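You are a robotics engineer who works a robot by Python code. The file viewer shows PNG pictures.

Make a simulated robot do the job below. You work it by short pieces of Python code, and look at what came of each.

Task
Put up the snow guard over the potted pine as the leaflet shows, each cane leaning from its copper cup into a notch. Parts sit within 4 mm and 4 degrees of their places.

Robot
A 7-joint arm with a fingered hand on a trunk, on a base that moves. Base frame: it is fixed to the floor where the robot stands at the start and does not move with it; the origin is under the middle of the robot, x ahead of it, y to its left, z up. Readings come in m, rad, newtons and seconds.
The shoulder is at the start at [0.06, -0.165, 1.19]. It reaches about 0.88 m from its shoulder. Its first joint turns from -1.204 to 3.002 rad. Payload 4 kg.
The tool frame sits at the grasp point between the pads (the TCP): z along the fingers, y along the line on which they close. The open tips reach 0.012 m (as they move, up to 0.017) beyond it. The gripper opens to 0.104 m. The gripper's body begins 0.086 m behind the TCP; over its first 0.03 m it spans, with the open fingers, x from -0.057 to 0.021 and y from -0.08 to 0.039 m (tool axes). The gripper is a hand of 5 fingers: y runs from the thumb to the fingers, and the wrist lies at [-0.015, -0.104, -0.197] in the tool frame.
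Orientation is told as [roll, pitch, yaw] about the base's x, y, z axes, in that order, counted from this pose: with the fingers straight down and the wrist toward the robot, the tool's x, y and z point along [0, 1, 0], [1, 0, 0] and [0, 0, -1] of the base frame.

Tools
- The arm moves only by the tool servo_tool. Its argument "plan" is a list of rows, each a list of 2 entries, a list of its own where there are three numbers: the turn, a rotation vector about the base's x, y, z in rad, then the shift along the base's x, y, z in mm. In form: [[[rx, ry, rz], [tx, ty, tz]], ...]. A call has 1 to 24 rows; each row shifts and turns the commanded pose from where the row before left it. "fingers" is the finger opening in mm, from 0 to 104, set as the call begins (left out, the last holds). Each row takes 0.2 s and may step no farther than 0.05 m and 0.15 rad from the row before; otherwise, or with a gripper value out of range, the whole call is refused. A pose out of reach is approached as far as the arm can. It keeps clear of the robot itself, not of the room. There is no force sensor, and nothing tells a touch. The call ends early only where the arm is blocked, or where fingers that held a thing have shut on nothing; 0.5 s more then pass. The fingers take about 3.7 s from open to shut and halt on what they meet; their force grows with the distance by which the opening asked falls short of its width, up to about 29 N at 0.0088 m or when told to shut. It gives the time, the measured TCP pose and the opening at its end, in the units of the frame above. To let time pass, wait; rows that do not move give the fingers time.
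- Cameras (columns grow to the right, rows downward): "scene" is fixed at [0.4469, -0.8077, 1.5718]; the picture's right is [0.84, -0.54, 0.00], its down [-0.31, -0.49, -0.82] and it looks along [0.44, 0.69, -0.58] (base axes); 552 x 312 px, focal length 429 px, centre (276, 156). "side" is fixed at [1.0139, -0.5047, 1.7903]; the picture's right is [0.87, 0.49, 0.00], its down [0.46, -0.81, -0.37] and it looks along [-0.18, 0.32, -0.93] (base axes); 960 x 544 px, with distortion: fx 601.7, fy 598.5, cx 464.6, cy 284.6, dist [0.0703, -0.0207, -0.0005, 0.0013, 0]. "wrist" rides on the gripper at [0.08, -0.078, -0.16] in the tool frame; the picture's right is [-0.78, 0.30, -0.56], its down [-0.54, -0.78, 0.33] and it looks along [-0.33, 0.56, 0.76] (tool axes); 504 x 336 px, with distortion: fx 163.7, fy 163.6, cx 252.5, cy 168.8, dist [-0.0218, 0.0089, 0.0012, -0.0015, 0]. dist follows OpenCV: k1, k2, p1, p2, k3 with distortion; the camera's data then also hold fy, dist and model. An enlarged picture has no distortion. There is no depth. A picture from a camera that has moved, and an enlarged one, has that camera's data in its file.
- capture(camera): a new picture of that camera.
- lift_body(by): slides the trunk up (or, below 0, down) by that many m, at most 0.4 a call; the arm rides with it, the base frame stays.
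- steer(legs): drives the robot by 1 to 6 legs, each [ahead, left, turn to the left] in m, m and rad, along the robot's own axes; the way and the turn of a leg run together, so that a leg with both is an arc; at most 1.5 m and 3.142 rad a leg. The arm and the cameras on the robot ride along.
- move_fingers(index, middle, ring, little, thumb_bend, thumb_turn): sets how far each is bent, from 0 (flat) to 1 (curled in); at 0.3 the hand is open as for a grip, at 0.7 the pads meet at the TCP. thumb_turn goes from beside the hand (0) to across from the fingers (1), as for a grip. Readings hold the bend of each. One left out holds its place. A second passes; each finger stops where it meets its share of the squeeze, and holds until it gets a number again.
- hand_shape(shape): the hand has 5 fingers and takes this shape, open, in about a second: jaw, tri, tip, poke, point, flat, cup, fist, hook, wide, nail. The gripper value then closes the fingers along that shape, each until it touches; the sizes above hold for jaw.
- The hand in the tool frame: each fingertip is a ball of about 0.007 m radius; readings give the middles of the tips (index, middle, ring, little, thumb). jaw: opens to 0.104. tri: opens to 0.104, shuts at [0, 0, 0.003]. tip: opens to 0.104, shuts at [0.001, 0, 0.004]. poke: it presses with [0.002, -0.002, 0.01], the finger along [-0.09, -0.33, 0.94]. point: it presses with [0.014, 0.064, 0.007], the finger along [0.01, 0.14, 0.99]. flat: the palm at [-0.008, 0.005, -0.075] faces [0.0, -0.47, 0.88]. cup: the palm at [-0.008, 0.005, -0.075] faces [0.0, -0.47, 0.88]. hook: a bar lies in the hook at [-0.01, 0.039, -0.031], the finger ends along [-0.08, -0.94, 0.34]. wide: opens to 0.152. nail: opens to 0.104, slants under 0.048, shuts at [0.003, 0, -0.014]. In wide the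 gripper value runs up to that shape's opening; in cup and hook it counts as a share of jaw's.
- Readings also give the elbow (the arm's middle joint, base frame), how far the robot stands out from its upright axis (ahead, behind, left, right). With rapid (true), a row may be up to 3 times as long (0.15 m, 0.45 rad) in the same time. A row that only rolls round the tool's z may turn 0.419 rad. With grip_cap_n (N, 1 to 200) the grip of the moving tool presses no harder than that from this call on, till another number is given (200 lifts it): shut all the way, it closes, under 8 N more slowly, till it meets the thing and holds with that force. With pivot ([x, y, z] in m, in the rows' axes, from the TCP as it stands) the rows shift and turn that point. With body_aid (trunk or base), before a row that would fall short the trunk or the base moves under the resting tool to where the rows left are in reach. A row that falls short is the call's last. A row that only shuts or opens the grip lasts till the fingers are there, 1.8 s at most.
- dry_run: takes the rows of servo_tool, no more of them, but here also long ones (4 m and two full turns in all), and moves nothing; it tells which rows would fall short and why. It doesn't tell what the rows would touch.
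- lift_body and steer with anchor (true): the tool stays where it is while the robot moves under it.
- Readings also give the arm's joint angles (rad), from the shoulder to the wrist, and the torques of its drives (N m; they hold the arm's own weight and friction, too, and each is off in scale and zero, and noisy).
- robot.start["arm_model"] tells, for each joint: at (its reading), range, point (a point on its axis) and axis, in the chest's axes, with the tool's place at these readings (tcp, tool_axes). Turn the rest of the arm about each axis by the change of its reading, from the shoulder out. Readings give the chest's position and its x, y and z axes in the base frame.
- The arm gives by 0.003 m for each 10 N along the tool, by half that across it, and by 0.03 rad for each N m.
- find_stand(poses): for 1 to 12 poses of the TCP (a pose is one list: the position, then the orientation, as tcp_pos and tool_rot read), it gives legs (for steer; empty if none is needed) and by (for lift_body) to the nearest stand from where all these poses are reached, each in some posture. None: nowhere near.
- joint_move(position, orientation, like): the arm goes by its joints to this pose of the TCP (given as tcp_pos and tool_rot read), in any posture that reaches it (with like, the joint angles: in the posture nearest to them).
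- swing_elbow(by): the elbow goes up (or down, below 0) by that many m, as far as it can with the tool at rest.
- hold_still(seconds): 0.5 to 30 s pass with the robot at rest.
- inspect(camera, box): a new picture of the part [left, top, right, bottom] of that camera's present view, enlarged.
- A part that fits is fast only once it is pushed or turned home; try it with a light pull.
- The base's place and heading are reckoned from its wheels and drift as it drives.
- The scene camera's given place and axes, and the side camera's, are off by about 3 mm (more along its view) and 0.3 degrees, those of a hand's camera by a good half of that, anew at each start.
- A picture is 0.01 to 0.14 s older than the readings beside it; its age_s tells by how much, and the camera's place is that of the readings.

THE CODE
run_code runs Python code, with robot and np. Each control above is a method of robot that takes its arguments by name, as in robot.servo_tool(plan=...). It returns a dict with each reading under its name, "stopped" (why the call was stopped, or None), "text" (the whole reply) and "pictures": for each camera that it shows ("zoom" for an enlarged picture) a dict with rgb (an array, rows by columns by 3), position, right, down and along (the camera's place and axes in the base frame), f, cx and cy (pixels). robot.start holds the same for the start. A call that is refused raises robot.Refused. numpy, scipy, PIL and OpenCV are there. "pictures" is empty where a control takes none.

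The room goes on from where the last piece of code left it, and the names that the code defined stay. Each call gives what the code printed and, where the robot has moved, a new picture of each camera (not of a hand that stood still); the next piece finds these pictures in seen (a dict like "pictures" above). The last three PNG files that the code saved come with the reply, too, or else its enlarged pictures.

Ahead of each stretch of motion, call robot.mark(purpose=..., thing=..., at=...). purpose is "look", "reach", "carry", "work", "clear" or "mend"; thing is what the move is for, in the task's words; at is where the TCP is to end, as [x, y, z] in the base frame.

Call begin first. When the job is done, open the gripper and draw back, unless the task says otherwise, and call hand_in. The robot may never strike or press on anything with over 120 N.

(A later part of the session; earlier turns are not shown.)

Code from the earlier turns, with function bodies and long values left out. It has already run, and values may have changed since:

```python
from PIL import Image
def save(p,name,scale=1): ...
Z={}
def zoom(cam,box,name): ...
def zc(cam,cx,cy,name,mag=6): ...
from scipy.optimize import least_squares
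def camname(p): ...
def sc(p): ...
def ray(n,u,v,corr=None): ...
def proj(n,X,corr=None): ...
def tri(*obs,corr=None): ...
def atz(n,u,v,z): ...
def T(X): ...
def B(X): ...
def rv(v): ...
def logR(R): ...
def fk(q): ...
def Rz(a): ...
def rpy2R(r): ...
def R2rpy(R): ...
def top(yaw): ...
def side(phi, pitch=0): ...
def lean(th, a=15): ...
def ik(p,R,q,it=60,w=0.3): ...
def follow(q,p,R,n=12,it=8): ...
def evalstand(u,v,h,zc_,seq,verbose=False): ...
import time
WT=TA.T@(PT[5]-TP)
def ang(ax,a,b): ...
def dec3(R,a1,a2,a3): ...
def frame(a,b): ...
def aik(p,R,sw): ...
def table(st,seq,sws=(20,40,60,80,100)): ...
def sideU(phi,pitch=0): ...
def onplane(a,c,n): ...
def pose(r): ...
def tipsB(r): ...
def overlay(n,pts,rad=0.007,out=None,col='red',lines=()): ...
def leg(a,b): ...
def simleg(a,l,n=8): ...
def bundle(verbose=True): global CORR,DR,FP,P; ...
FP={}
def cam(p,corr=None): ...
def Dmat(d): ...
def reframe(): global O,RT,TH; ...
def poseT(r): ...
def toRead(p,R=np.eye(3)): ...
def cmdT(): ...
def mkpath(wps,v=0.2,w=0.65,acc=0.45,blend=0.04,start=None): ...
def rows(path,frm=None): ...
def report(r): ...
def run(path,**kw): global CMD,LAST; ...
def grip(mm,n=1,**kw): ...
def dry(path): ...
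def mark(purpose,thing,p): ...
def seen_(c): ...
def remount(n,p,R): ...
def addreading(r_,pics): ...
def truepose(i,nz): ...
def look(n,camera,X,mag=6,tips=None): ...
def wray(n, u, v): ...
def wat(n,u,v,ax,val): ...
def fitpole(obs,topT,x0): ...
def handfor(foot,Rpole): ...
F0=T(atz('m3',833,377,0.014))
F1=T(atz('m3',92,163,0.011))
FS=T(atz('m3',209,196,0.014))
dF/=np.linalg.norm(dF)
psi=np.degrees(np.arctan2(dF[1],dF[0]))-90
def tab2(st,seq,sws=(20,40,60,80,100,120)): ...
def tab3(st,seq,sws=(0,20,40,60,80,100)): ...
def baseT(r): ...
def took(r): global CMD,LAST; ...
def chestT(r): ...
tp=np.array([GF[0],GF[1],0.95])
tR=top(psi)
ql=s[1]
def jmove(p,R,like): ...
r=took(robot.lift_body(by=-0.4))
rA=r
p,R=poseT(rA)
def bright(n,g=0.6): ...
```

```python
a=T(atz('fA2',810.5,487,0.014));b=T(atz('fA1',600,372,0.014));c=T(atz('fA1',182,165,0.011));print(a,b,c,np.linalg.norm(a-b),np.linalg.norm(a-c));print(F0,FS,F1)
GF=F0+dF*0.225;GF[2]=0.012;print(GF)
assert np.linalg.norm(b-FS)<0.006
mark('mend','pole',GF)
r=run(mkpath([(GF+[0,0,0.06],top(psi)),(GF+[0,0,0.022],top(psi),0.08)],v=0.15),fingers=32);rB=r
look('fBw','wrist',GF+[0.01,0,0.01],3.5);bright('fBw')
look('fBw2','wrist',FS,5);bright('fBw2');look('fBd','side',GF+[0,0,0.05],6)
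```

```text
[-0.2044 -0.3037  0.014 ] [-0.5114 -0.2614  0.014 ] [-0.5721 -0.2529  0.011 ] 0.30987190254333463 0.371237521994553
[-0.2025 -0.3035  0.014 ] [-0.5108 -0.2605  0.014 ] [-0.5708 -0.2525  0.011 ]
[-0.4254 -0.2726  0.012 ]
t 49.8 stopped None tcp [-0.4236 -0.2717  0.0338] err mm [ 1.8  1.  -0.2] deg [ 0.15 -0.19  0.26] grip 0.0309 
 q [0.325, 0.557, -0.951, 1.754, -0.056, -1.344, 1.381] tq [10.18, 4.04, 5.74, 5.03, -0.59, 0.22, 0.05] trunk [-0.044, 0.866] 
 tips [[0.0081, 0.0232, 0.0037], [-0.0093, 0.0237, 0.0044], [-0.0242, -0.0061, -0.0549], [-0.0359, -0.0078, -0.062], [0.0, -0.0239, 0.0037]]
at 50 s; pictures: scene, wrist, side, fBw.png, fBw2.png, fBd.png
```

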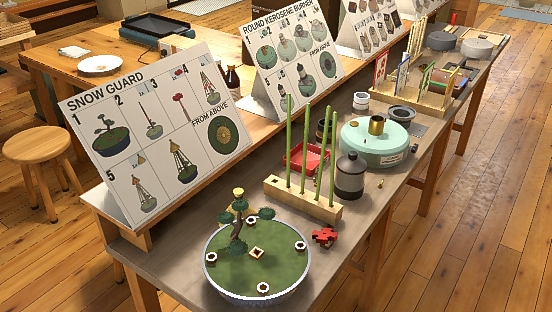

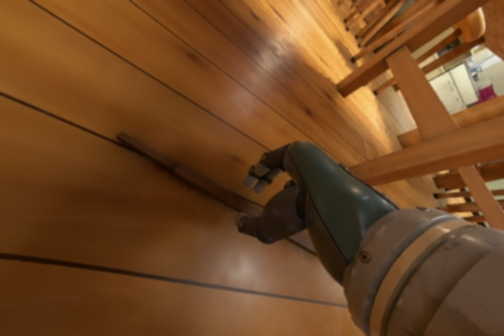

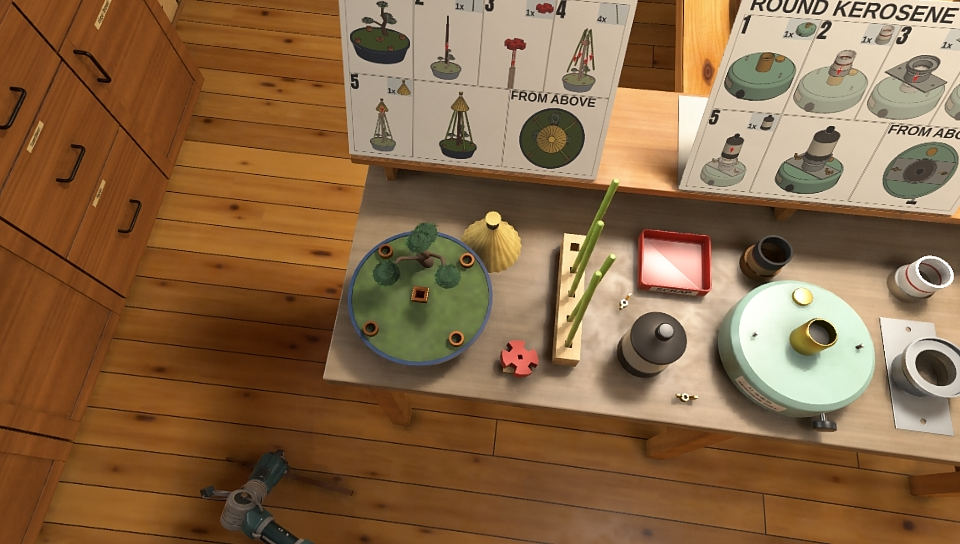

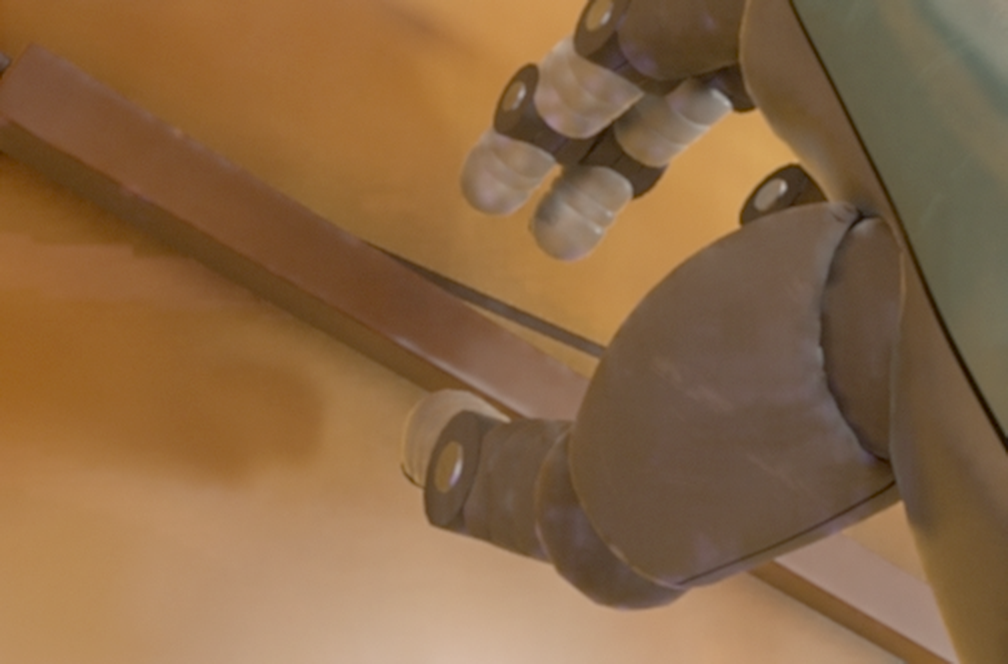

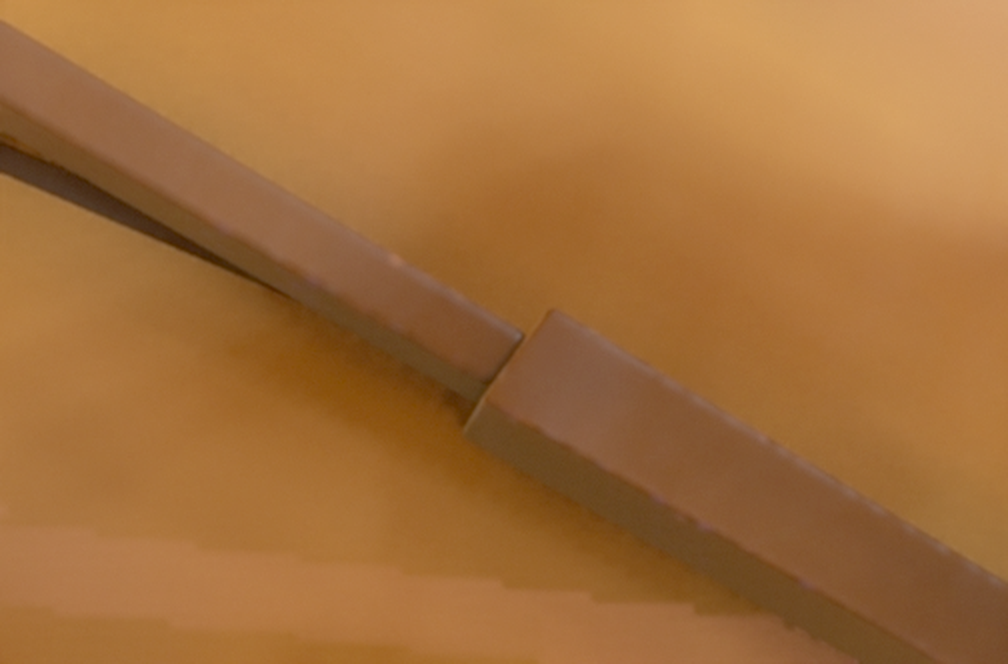

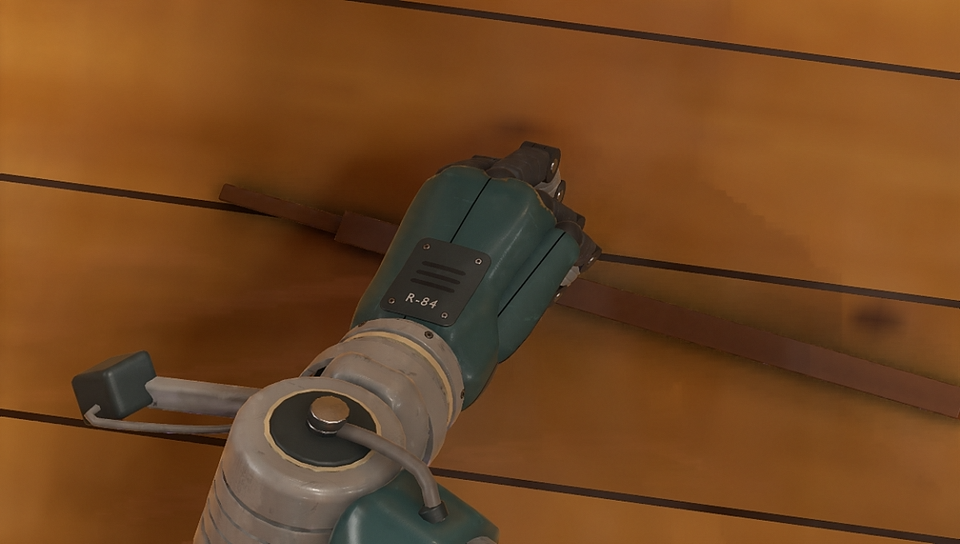

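```python
print('shoulder tri',T(tri(('fA1',600,372),('fBw2',518,354))[0]))
for uv in [('fBw2',551,309),('fBw2',485,398),('fBw',400,345),('fBw',500,402),('fBw',585,378),('fBw',300,202),('fBw',900,629),('fBw',850,537)]: print(uv,wat(*uv,2,0.020))
p,R=poseT(rB)
for k,uv in {'s1':(391.5,301),'s2':(444,315.5),'s3':(427,246),'s4':(479,261.5)}.items():
    X=p+R@FP[k];print(k,(T(atz('fBd',*uv,X[2]))-X)*1000)
```

```text
shoulder tri [-0.5108 -0.2629  0.0195]
('fBw2', 551, 309) [0.0877 0.0064 0.02  ]
('fBw2', 485, 398) [ 0.0879 -0.0067  0.02  ]
('fBw', 400, 345) [ 0.0076 -0.0073  0.02  ]
('fBw', 500, 402) [-0.0154 -0.0074  0.02  ]
('fBw', 585, 378) [-0.0318  0.0056  0.02  ]
('fBw', 300, 202) [0.0357 0.0066 0.02  ]
('fBw', 900, 629) [-0.1282 -0.0074  0.02  ]
('fBw', 850, 537) [-0.1093  0.0053  0.02  ]
s1 [0.2742 0.3197 0.    ]
s2 [0.2143 0.3628 0.    ]
s3 [ 0.4768  0.74   -0.    ]
s4 [ 0.6356  0.4734 -0.    ]
at 50 s; pictures: none, as the robot has not moved
```

```python
r=run(mkpath([(GF+top(psi)@[0,-0.0004,0],top(psi))],v=0.04),fingers=24)
r=grip(0,6,grip_cap_n=20)
look('fCw','wrist',GF+[0.0,0,0.0],5,r)
look('fCw2','wrist',GF,2.2);bright('fCw2')
```

```text
t 50.8 stopped None tcp [-0.4232 -0.2715  0.0129] err mm [2.3 1.5 0.9] deg [ 0.13 -0.31  0.26] grip 0.0246 
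 q [0.311, 0.538, -0.958, 1.691, -0.082, -1.292, 1.395] tq [9.06, 3.67, 5.16, 5.16, -0.45, 0.1, 0.03] trunk [-0.044, 0.866] 
 tips [[0.0079, 0.0192, 0.0038], [-0.0093, 0.0188, 0.0043], [-0.0253, -0.0061, -0.0552], [-0.0359, -0.0078, -0.062], [0.0002, -0.0192, 0.0029]]
t 53.6 stopped None tcp [-0.4254 -0.2731  0.0138] err mm [ 0.  -0.1  1.8] deg [-0.09 -0.22  0.37] grip 0.0042 
 q [0.311, 0.538, -0.958, 1.695, -0.077, -1.293, 1.393] tq [9.71, 4.66, 5.45, 3.7, -0.78, 0.08, 0.09] trunk [-0.044, 0.866] 
 tips [[0.0067, 0.0095, 0.0038], [-0.0108, 0.0079, 0.0041], [-0.0248, -0.0042, -0.0649], [-0.0366, -0.0054, -0.0712], [-0.0007, -0.015, 0.0045]]
at 54 s; pictures: scene, wrist, side, fCw.png, fCw2.png
```

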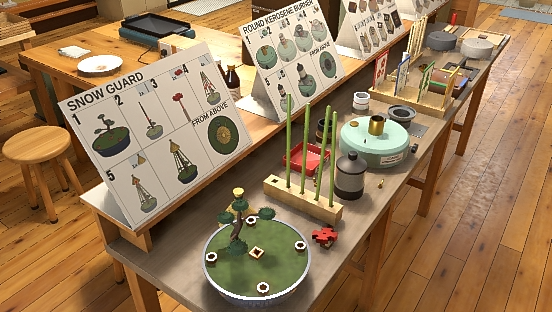

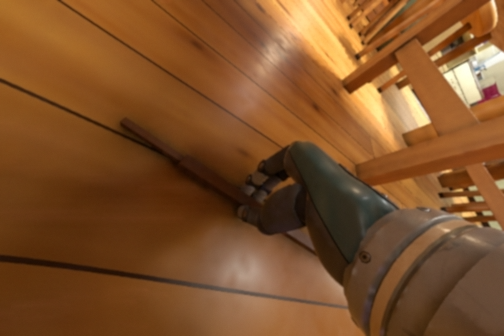

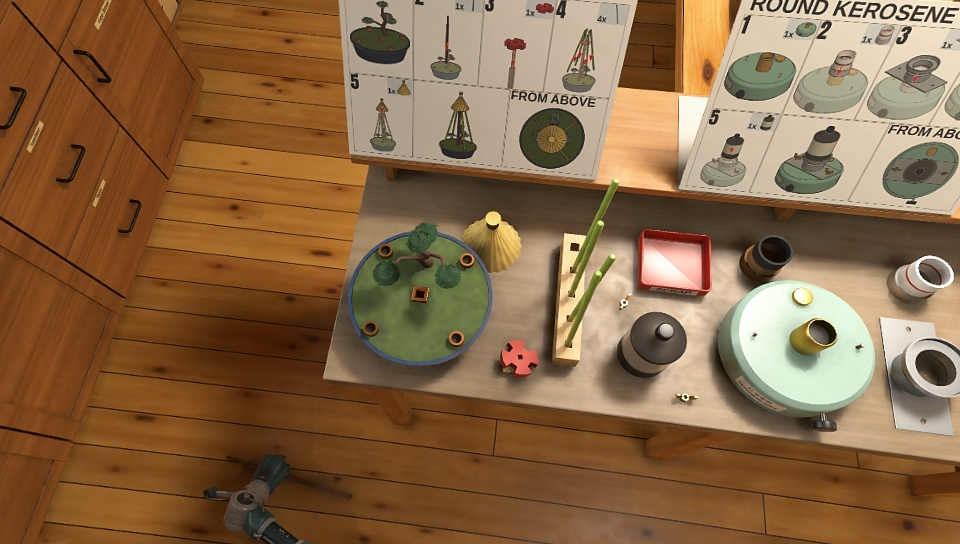

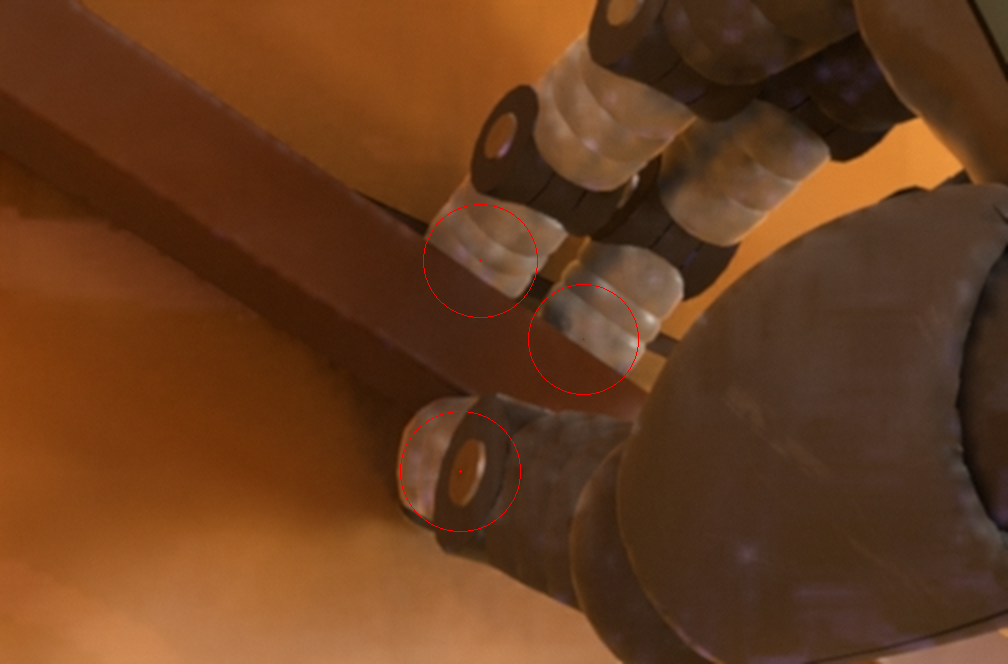

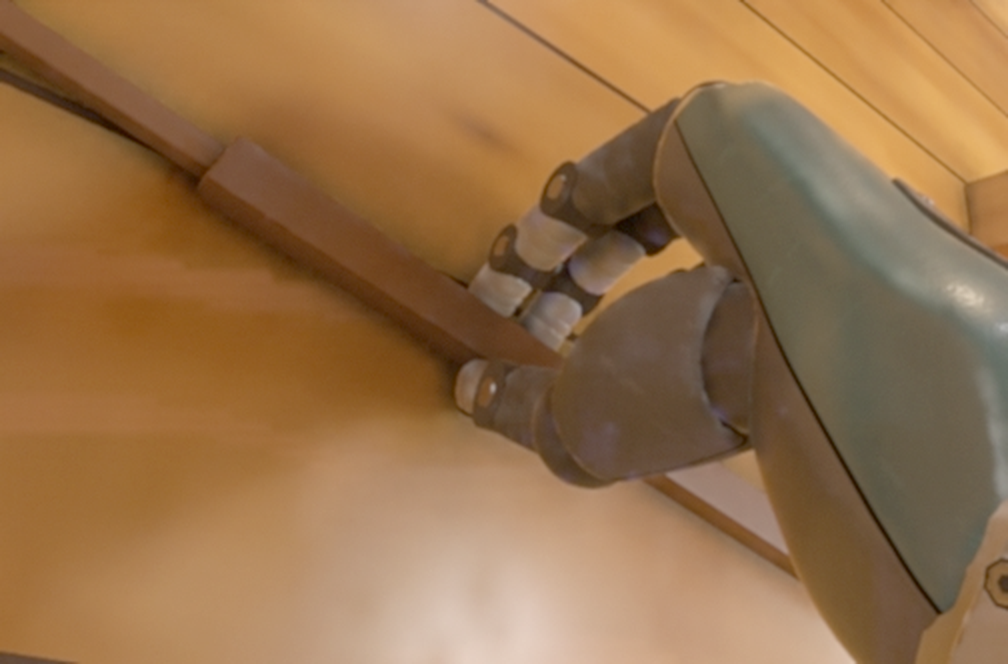

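```python
c,C_=cmdT()
zc('wrist',225,190,'g0',2.2)
r=run(mkpath([(c+[0,0,0.03],C_)],v=0.04,acc=0.15))
zc('wrist',225,190,'g1',2.2);bright('g0');bright('g1')
look('g1d','side',GF+[0.04,0,0.03],6)
```

```text
t 55.3 stopped None tcp [-0.4246 -0.2728  0.0419] err mm [ 0.9  0.2 -0.1] deg [ 0.16 -0.14  0.37] grip 0.0032 
 q [0.33, 0.562, -0.949, 1.777, -0.047, -1.365, 1.375] tq [9.93, 4.04, 5.67, 5.36, -0.7, 0.11, 0.13] trunk [-0.044, 0.866] 
 tips [[0.0078, 0.0082, 0.003], [-0.0061, 0.0088, 0.0041], [-0.0248, -0.004, -0.0657], [-0.0366, -0.0054, -0.0712], [-0.0009, -0.014, 0.0043]]
at 55 s; pictures: scene, wrist, side, g0.png, g1.png, g1d.png
```

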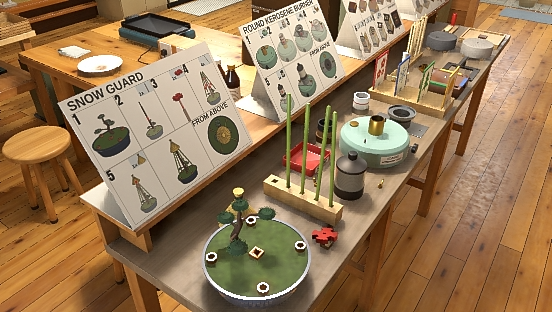

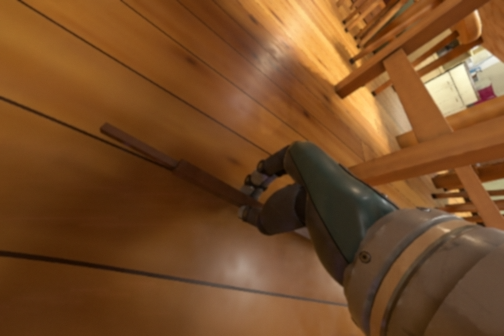

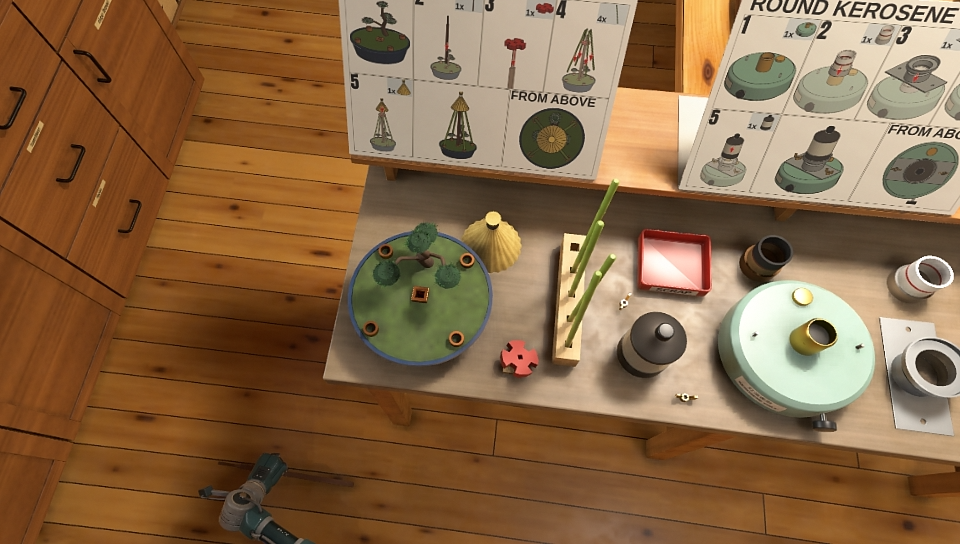

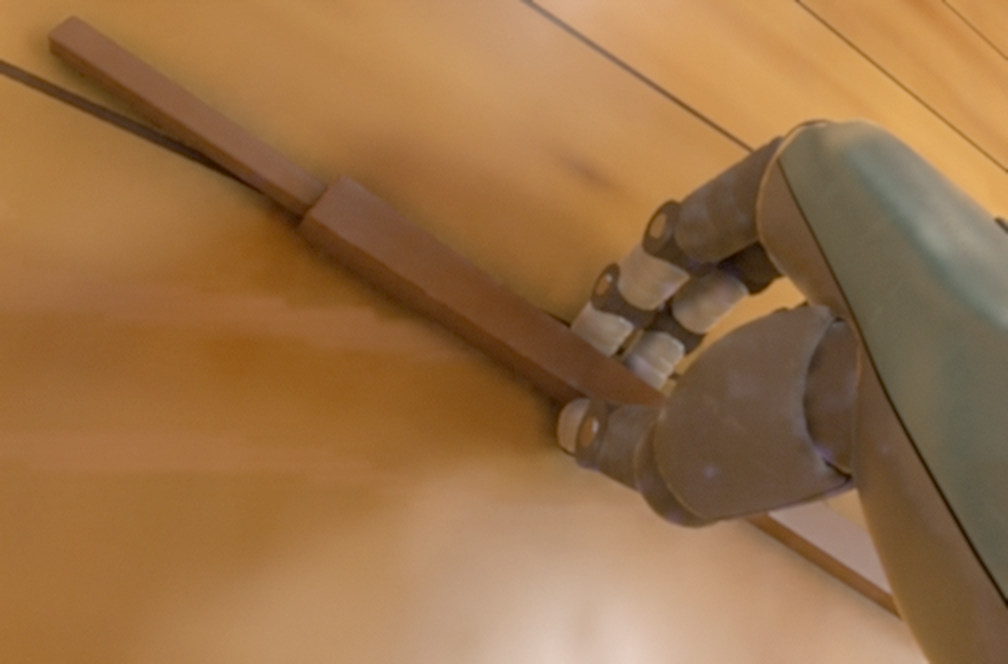

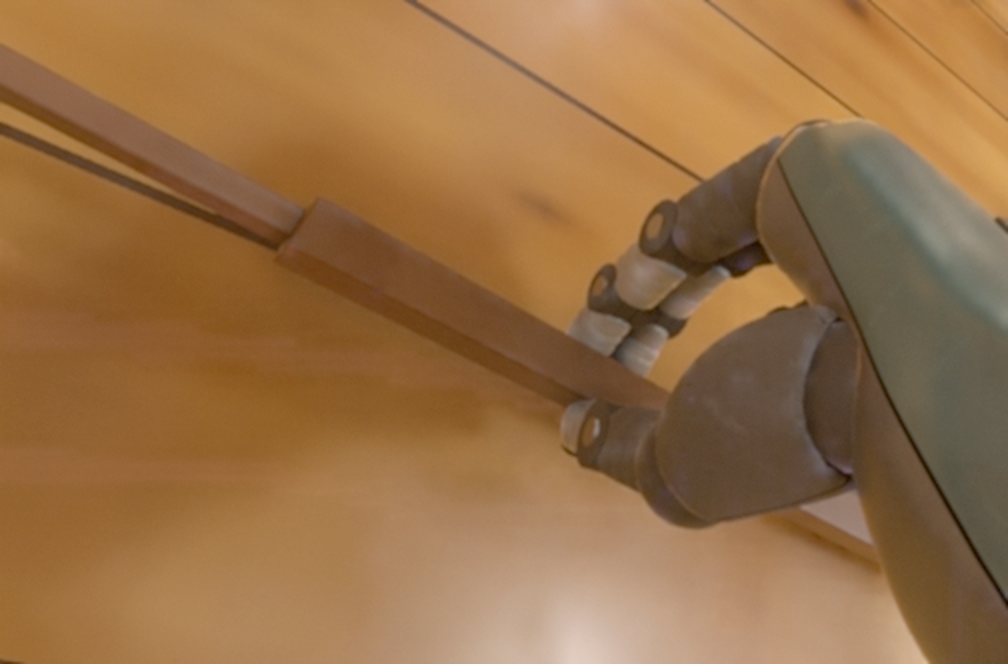

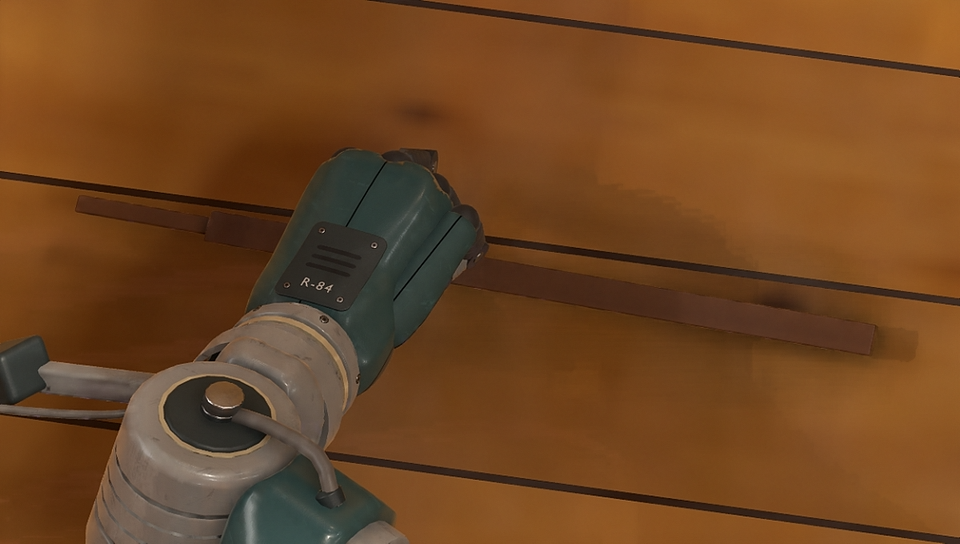

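```python
r=grip(0,4,grip_cap_n=9)
zc('wrist',225,190,'g2',2.2);bright('g2');print(r['bend'])
r=robot.hold_still(seconds=2);LAST=r;report(r)
zc('wrist',225,190,'g3',2.2);bright('g3')
look('g3d','side',GF+[0.04,0,0.03],6)
```

```text
t 56.3 stopped None tcp [-0.4244 -0.2729  0.0416] err mm [ 1.1  0.1 -0.4] deg [ 0.15 -0.14  0.32] grip 0.0034 
 q [0.33, 0.562, -0.949, 1.777, -0.047, -1.365, 1.377] tq [10.51, 3.31, 5.7, 5.62, -0.71, 0.13, 0.1] trunk [-0.044, 0.866] 
 tips [[0.0089, 0.0091, 0.0043], [-0.0086, 0.0099, 0.0047], [-0.0248, -0.004, -0.0657], [-0.0366, -0.0054, -0.0712], [-0.0011, -0.015, 0.0043]]
[0.68, 0.67, 1.0, 1.0, 0.69, 1.0]
t 58.3 stopped None tcp [-0.4244 -0.2729  0.0416] err mm [ 1.1  0.1 -0.4] deg [ 0.15 -0.14  0.32] grip 0.0027 
 q [0.33, 0.562, -0.949, 1.777, -0.047, -1.365, 1.377] tq [10.38, 3.56, 5.63, 5.4, -0.71, 0.17, 0.08] trunk [-0.044, 0.866] 
 tips [[0.008, 0.0089, 0.0041], [-0.0081, 0.0089, 0.005], [-0.0248, -0.004, -0.0657], [-0.0366, -0.0054, -0.0712], [0.0001, -0.0145, 0.0039]]
at 58 s; pictures: scene, wrist, side, g2.png, g3.png, g3d.png
```

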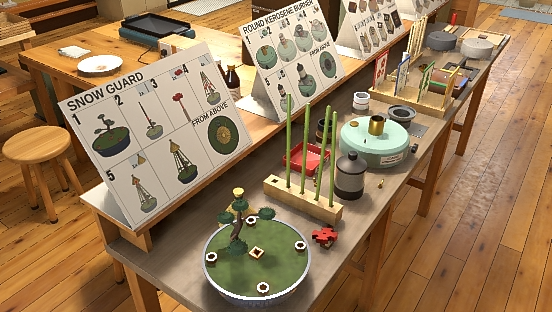

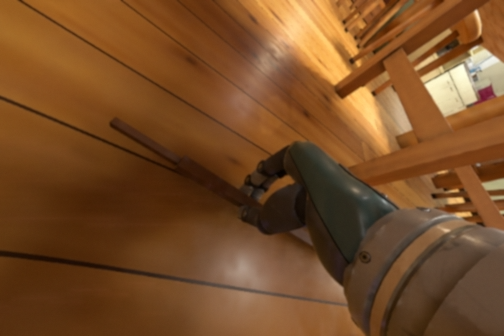

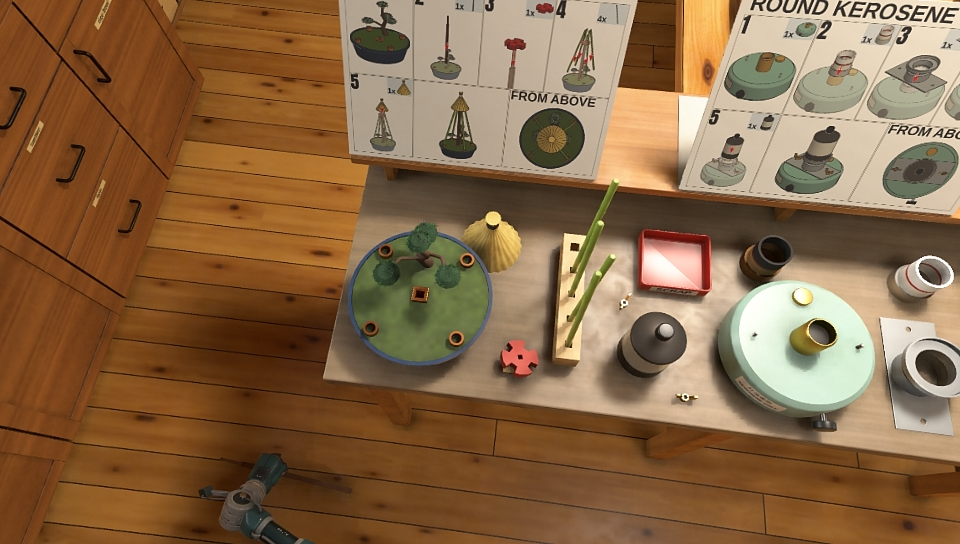

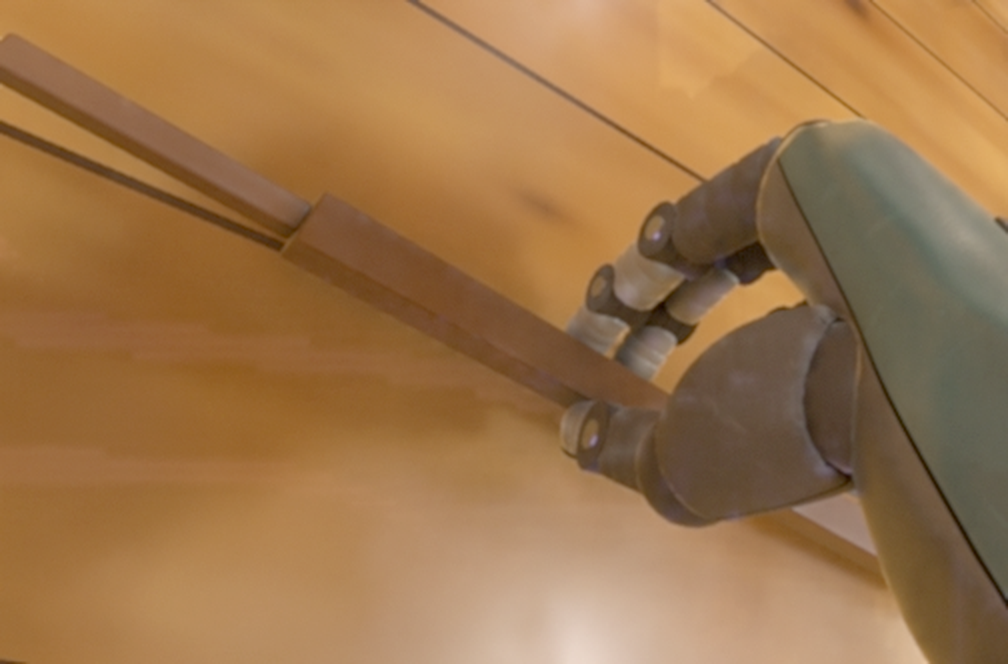

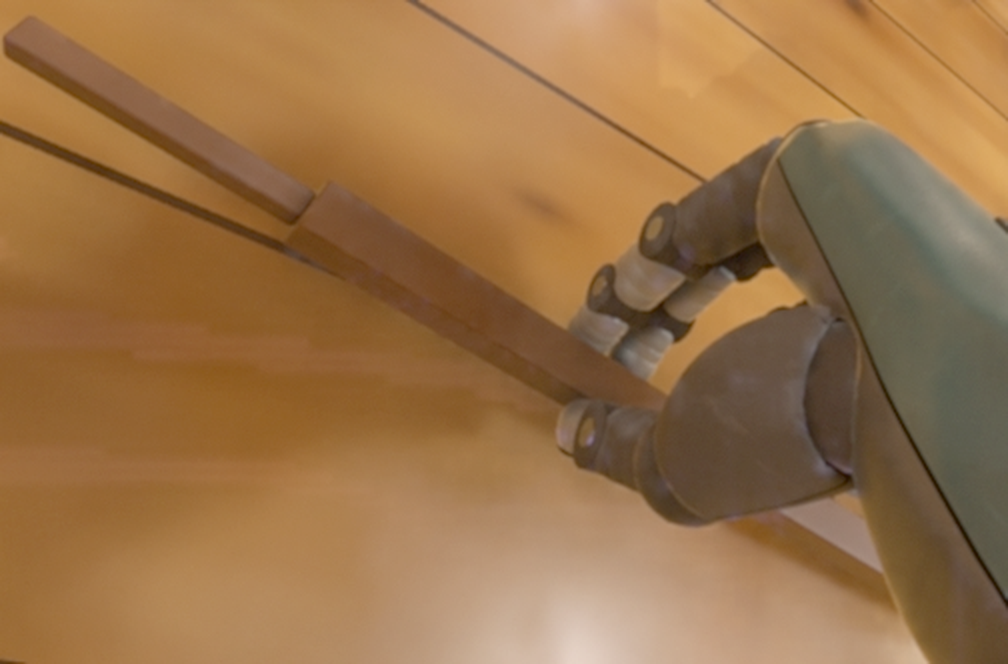

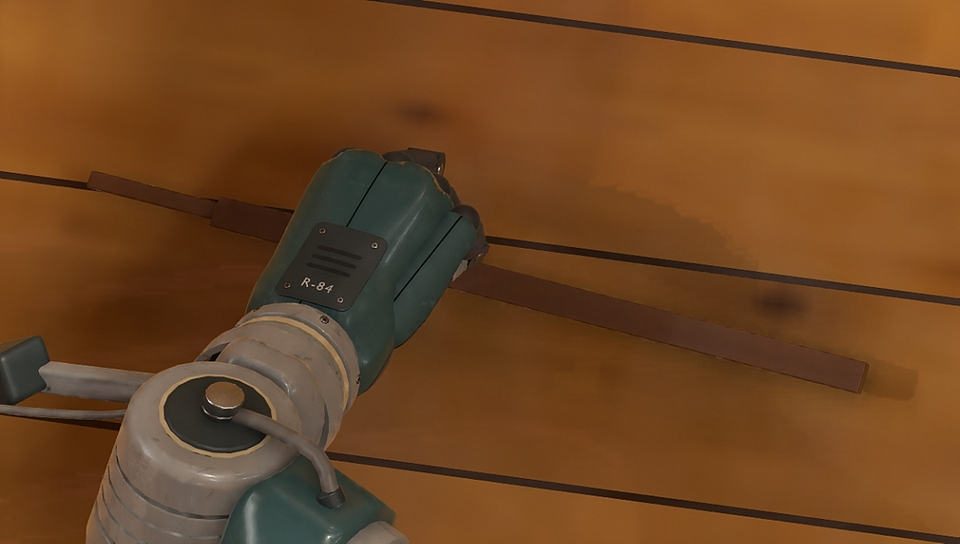

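```python
zc('wrist',150,143,'g4',5);bright('g4');zc('wrist',250,200,'g5',6);bright('g5',0.5)
for n in ['g3','g4','g5']: remount(n,*pose(LAST))
```

```text
at 58 s; pictures: g4.png, g5.png
```

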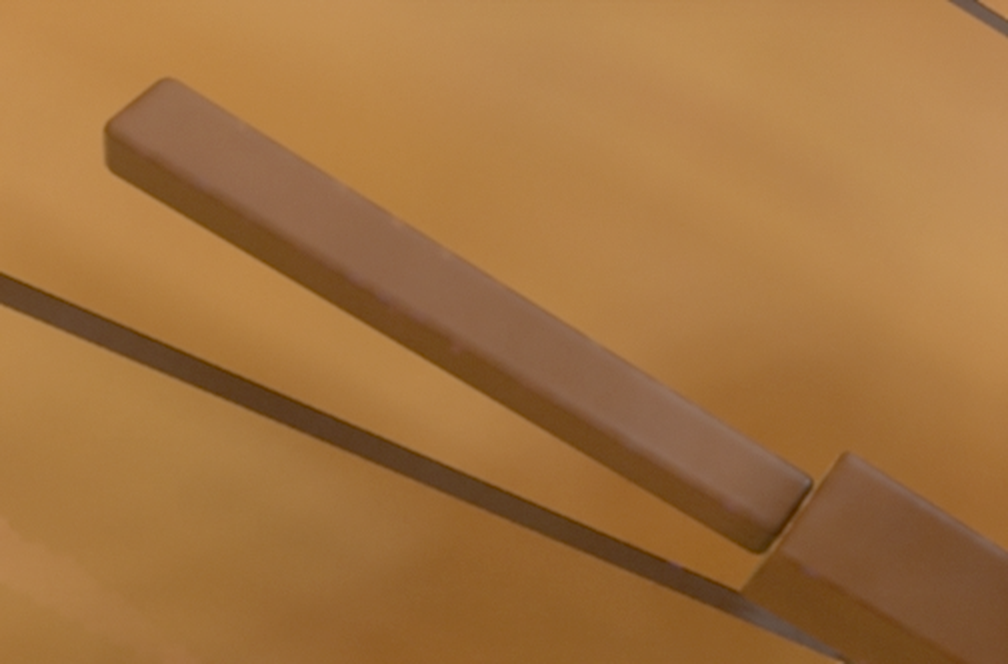

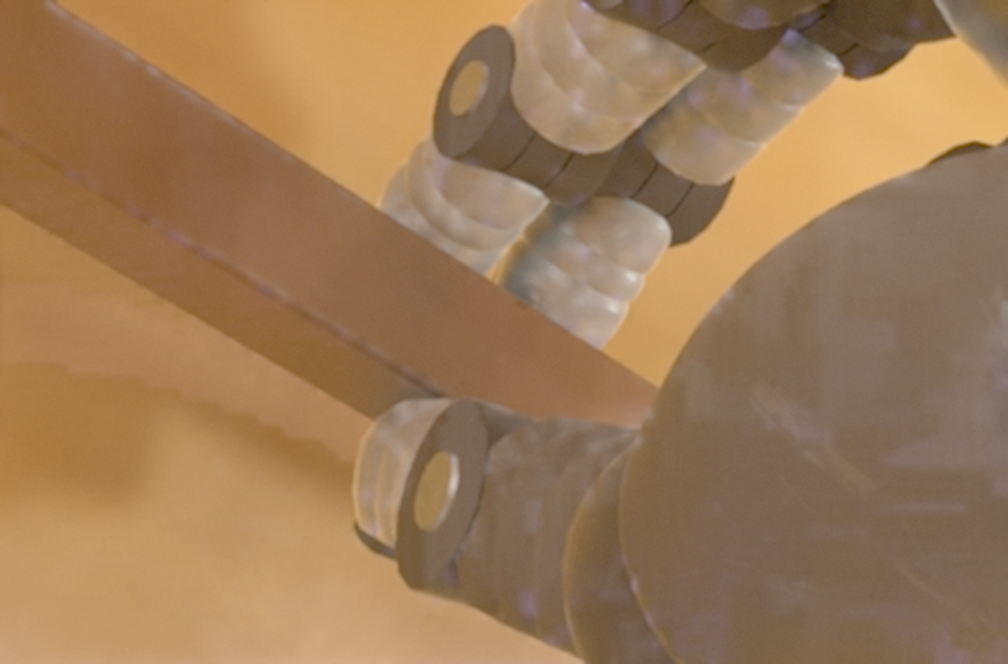

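```python
def fitinhand(obs,x0,lines=()):
    p,R=poseT(LAST)
    def res(x):
        Rr=rv(x[3:]);out=[]
        W=lambda loc:B(p+R@(x[:3]+Rr@(np.array(loc)-[0.225,0,0])))
        for n,loc,u,v in obs: out.extend(proj(n,W(loc))-[u,v])
        for n,yz,u,v in lines:
            a=proj(n,W((0.2,*yz)));b=proj(n,W((0.25,*yz)));d=(b-a)/np.linalg.norm(b-a);out.append(d[0]*(v-a[1])-d[1]*(u-a[0]))
        return out
    s=least_squares(res,x0,x_scale=.001);print('grip point in tool',s.x[:3],'rot deg',np.degrees(s.x[3:]).round(1),'res',s.fun.round(1));return s.x
a=0.007;b=0.004
x=fitinhand([('g4',(0.31,a,-a),847,450),('g4',(0.31,-a,-a),780,553),('g4',(0.31,-a,a),740,593),('g4',(0.372,b,-b),166,74),('g4',(0.372,-b,-b),104,126),('g4',(0.372,-b,b),104,169),
('g3d',(0,0,-a),862,377),('g3d',(0.372,0,-b),89,180),('g3d',(0.31,0,-a),215,211)],np.zeros(6),[('g5',(a,-a),600,349),('g5',(a,-a),300,160),('g5',(-a,-a),430,390),('g5',(-a,a),370,417)])
```

```text
grip point in tool [ 0.0034 -0.0006  0.009 ] rot deg [-0.5  4.7 -1.4] res [ 2.7 -2.8 -3.4  1.6 -1.6  1.6  5.6 -5.3 -3.1  1.7 -0.5  3.9  0.  -2.9 -0.6 -1.4  0.4 -0.3 -0.5 -3.4  2.   1.9]
at 58 s; pictures: none, as the robot has not moved
```

```python
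c,C_=cmdT()
mark('carry','pole',[0,0,1.04])
R1=rv(C_[:,1]*np.radians(45))@C_;R2=rv(C_[:,1]*np.radians(90))@C_;print(R2.round(2))
path=mkpath([(c+[-0.005,0.025,0.19],R1),(c+[-0.015,0.045,0.34],R2)],v=0.12,w=0.5,acc=0.15,blend=0.09)
print(len(path),[round((p+R@[-0.225,0,0.025])[2],3) for p,R in path])
cc_,Rc=chestT(LAST);print([(Rc.T@(p+R@WT-cc_*[1,1,0])).round(2) for p,R in path[::4]])
t=robot.dry_run(plan=rows(path))['text'];print(t)
if t.startswith('every row'):
    r=run(path);zc('wrist',225,190,'g6',2.2);bright('g6');look('g6d','side',poseT(r)[0],5)
```

```text
[[ 0.    0.14 -0.99]
 [ 0.    0.99  0.14]
 [ 1.   -0.    0.  ]]
20 [np.float64(0.017), np.float64(0.018), np.float64(0.019), np.float64(0.021), np.float64(0.024), np.float64(0.028), np.float64(0.032), np.float64(0.037), np.float64(0.043), np.float64(0.05), np.float64(0.058), np.float64(0.067), np.float64(0.077), np.float64(0.089), np.float64(0.103), np.float64(0.119), np.float64(0.134), np.float64(0.147), np.float64(0.154), np.float64(0.157)]
[array([ 0.37, -0.09,  0.24]), array([ 0.36, -0.14,  0.3 ]), array([ 0.35, -0.2 ,  0.35]), array([ 0.34, -0.24,  0.37]), array([ 0.35, -0.25,  0.37])]
every row is in reach
fingertips at the last pose, as now bent (base frame): [[0.446, -0.587, 0.389], [0.445, -0.587, 0.373], [0.517, -0.583, 0.356], [0.522, -0.584, 0.344], [0.451, -0.61, 0.381]]
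t 62.6 stopped None tcp [-0.4395 -0.2269  0.381 ] err mm [ 1.   1.1 -1. ] deg [ 0.24  0.04 -0.2 ] grip 0.0037 
 q [-0.009, 0.841, -0.251, 2.131, 0.543, -0.195, 1.84] tq [7.5, 8.12, 7.58, 5.22, -0.15, 1.04, 0.05] trunk [-0.044, 0.866] 
 tips [[0.0086, 0.0085, 0.0038], [-0.0098, 0.0076, 0.0048], [-0.0248, -0.004, -0.0657], [-0.0366, -0.0054, -0.0712], [0.0001, -0.0145, 0.0039]]
at 63 s; pictures: scene, wrist, side, g6.png, g6d.png
```

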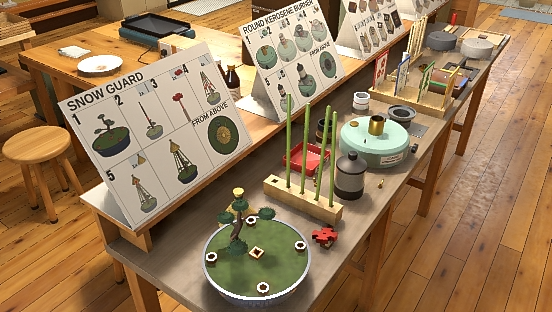

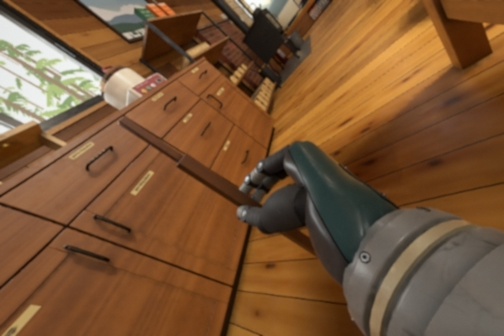

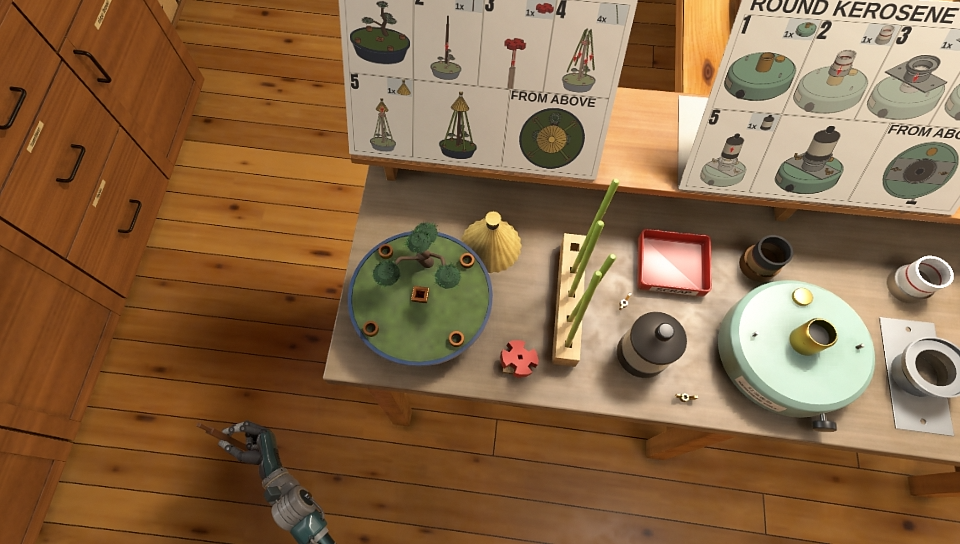

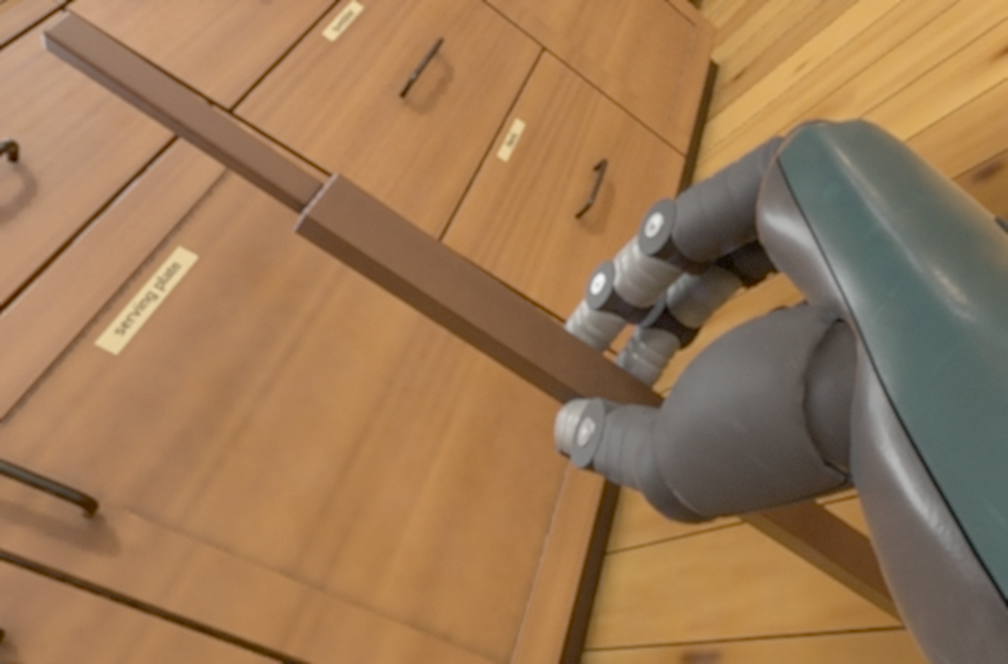

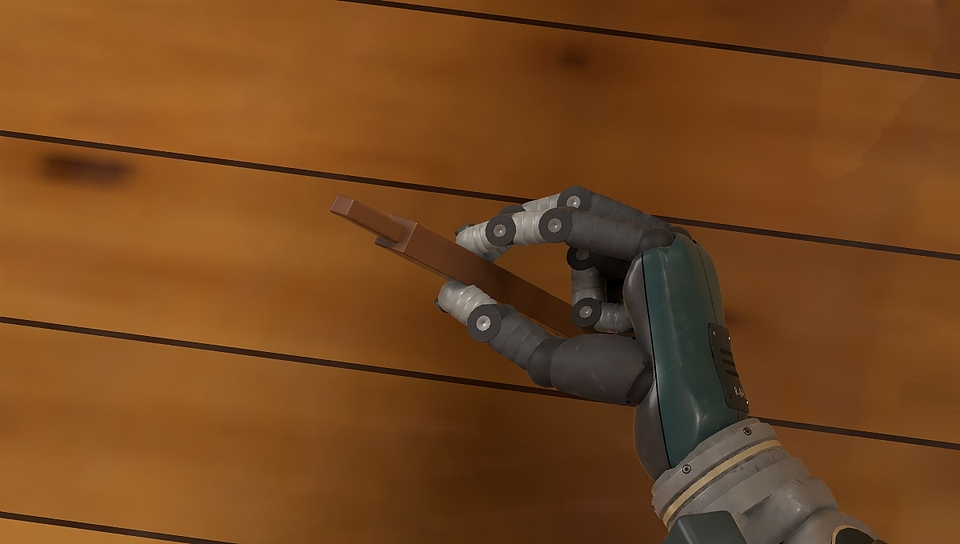

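```python
r=took(robot.lift_body(by=0.4));print(r['grip_width'],r['fingertips']);zc('wrist',225,190,'g7',2.2);bright('g7')
assert r['fingertips'][0][1]-r['fingertips'][4][1]>0.02
r=took(robot.lift_body(by=0.4));print(r['grip_width'],r['fingertips']);zc('wrist',225,190,'g8',2.2);bright('g8')
```

```text
None base [ -0.412  -0.764 104.673] tcp [-0.4397 -0.226   0.7798] [-0.003, 0.846, -0.262, 2.129, 0.511, -0.192, 1.873] [-0.444, 0.466]
0.0037 [[0.0086, 0.0085, 0.0038], [-0.0089, 0.0091, 0.0042], [-0.0248, -0.004, -0.0657], [-0.0366, -0.0054, -0.0712], [-0.0006, -0.0151, 0.0038]]
None base [ -0.412  -0.764 104.673] tcp [-0.4381 -0.2259  1.181 ] [-0.005, 0.84, -0.258, 2.131, 0.522, -0.195, 1.859] [-0.844, 0.066]
0.0032 [[0.0086, 0.0085, 0.0038], [-0.0083, 0.0092, 0.0045], [-0.0248, -0.004, -0.0657], [-0.0366, -0.0054, -0.0712], [0.0004, -0.0155, 0.0039]]
at 73 s; pictures: scene, wrist, side, g7.png, g8.png
```

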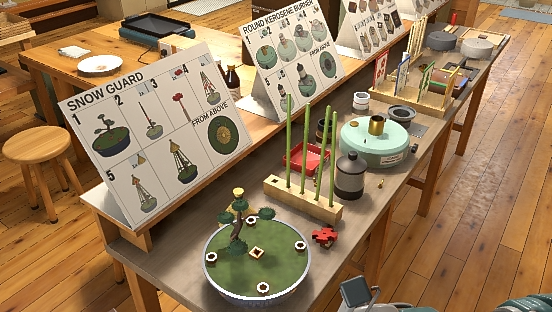

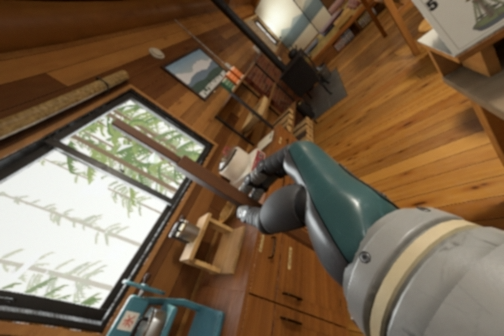

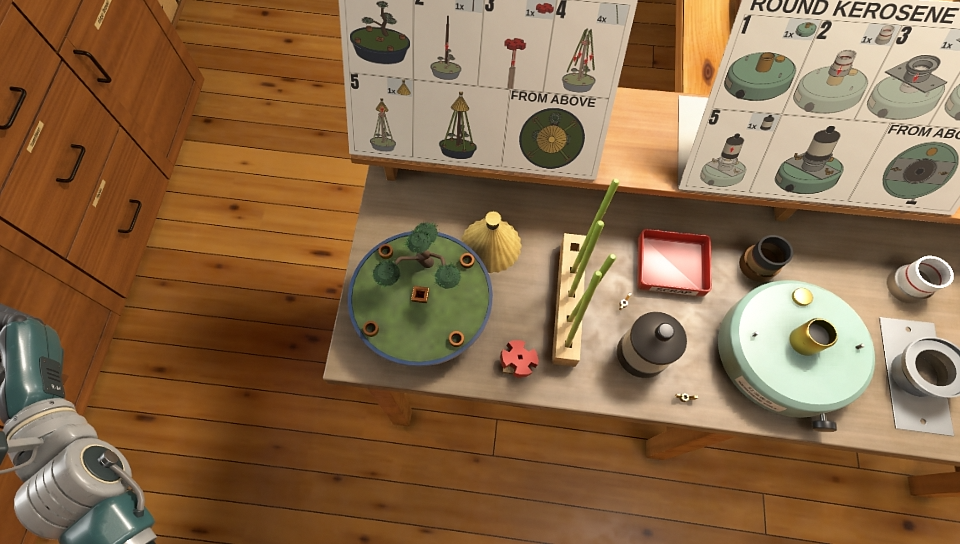

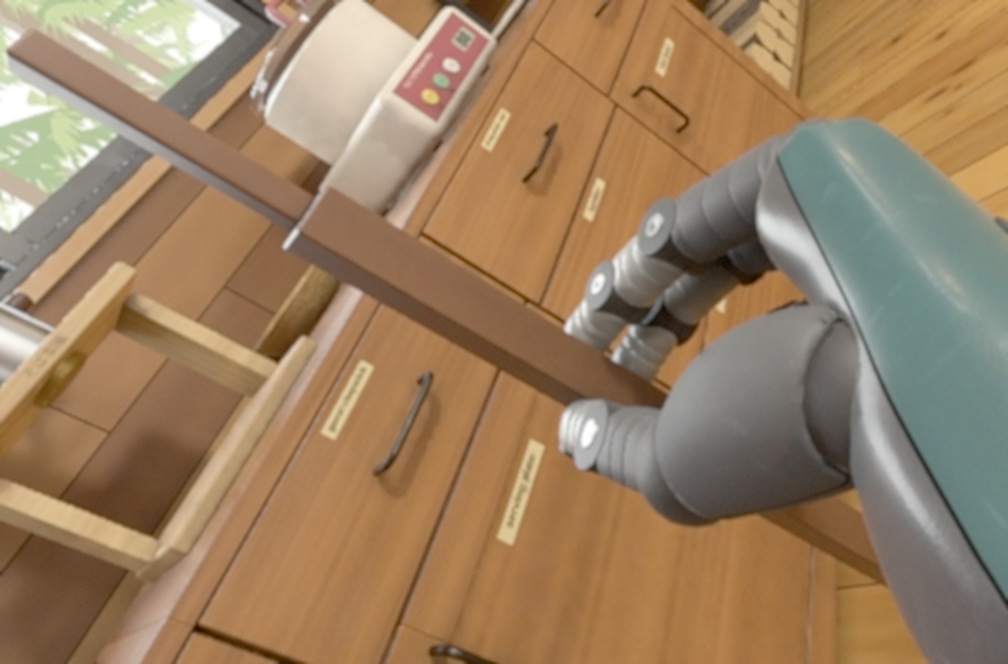

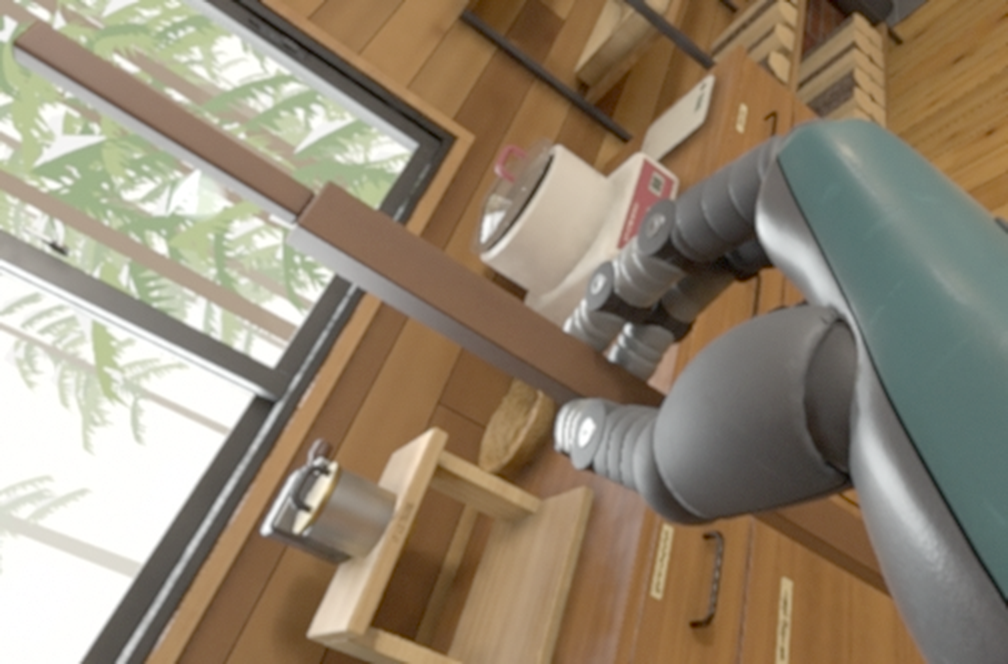

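```python
ims=[]
for i in range(6):
    p=zc('wrist',150,143,'tmp',5);ims.append(np.asarray(p['rgb']));time.sleep(0.15)
Image.fromarray(np.vstack([np.hstack(ims[:3]),np.hstack(ims[3:])]).astype(np.uint8)).save('tmp.png')
```

```text
at 73 s; pictures: tmp.png
```

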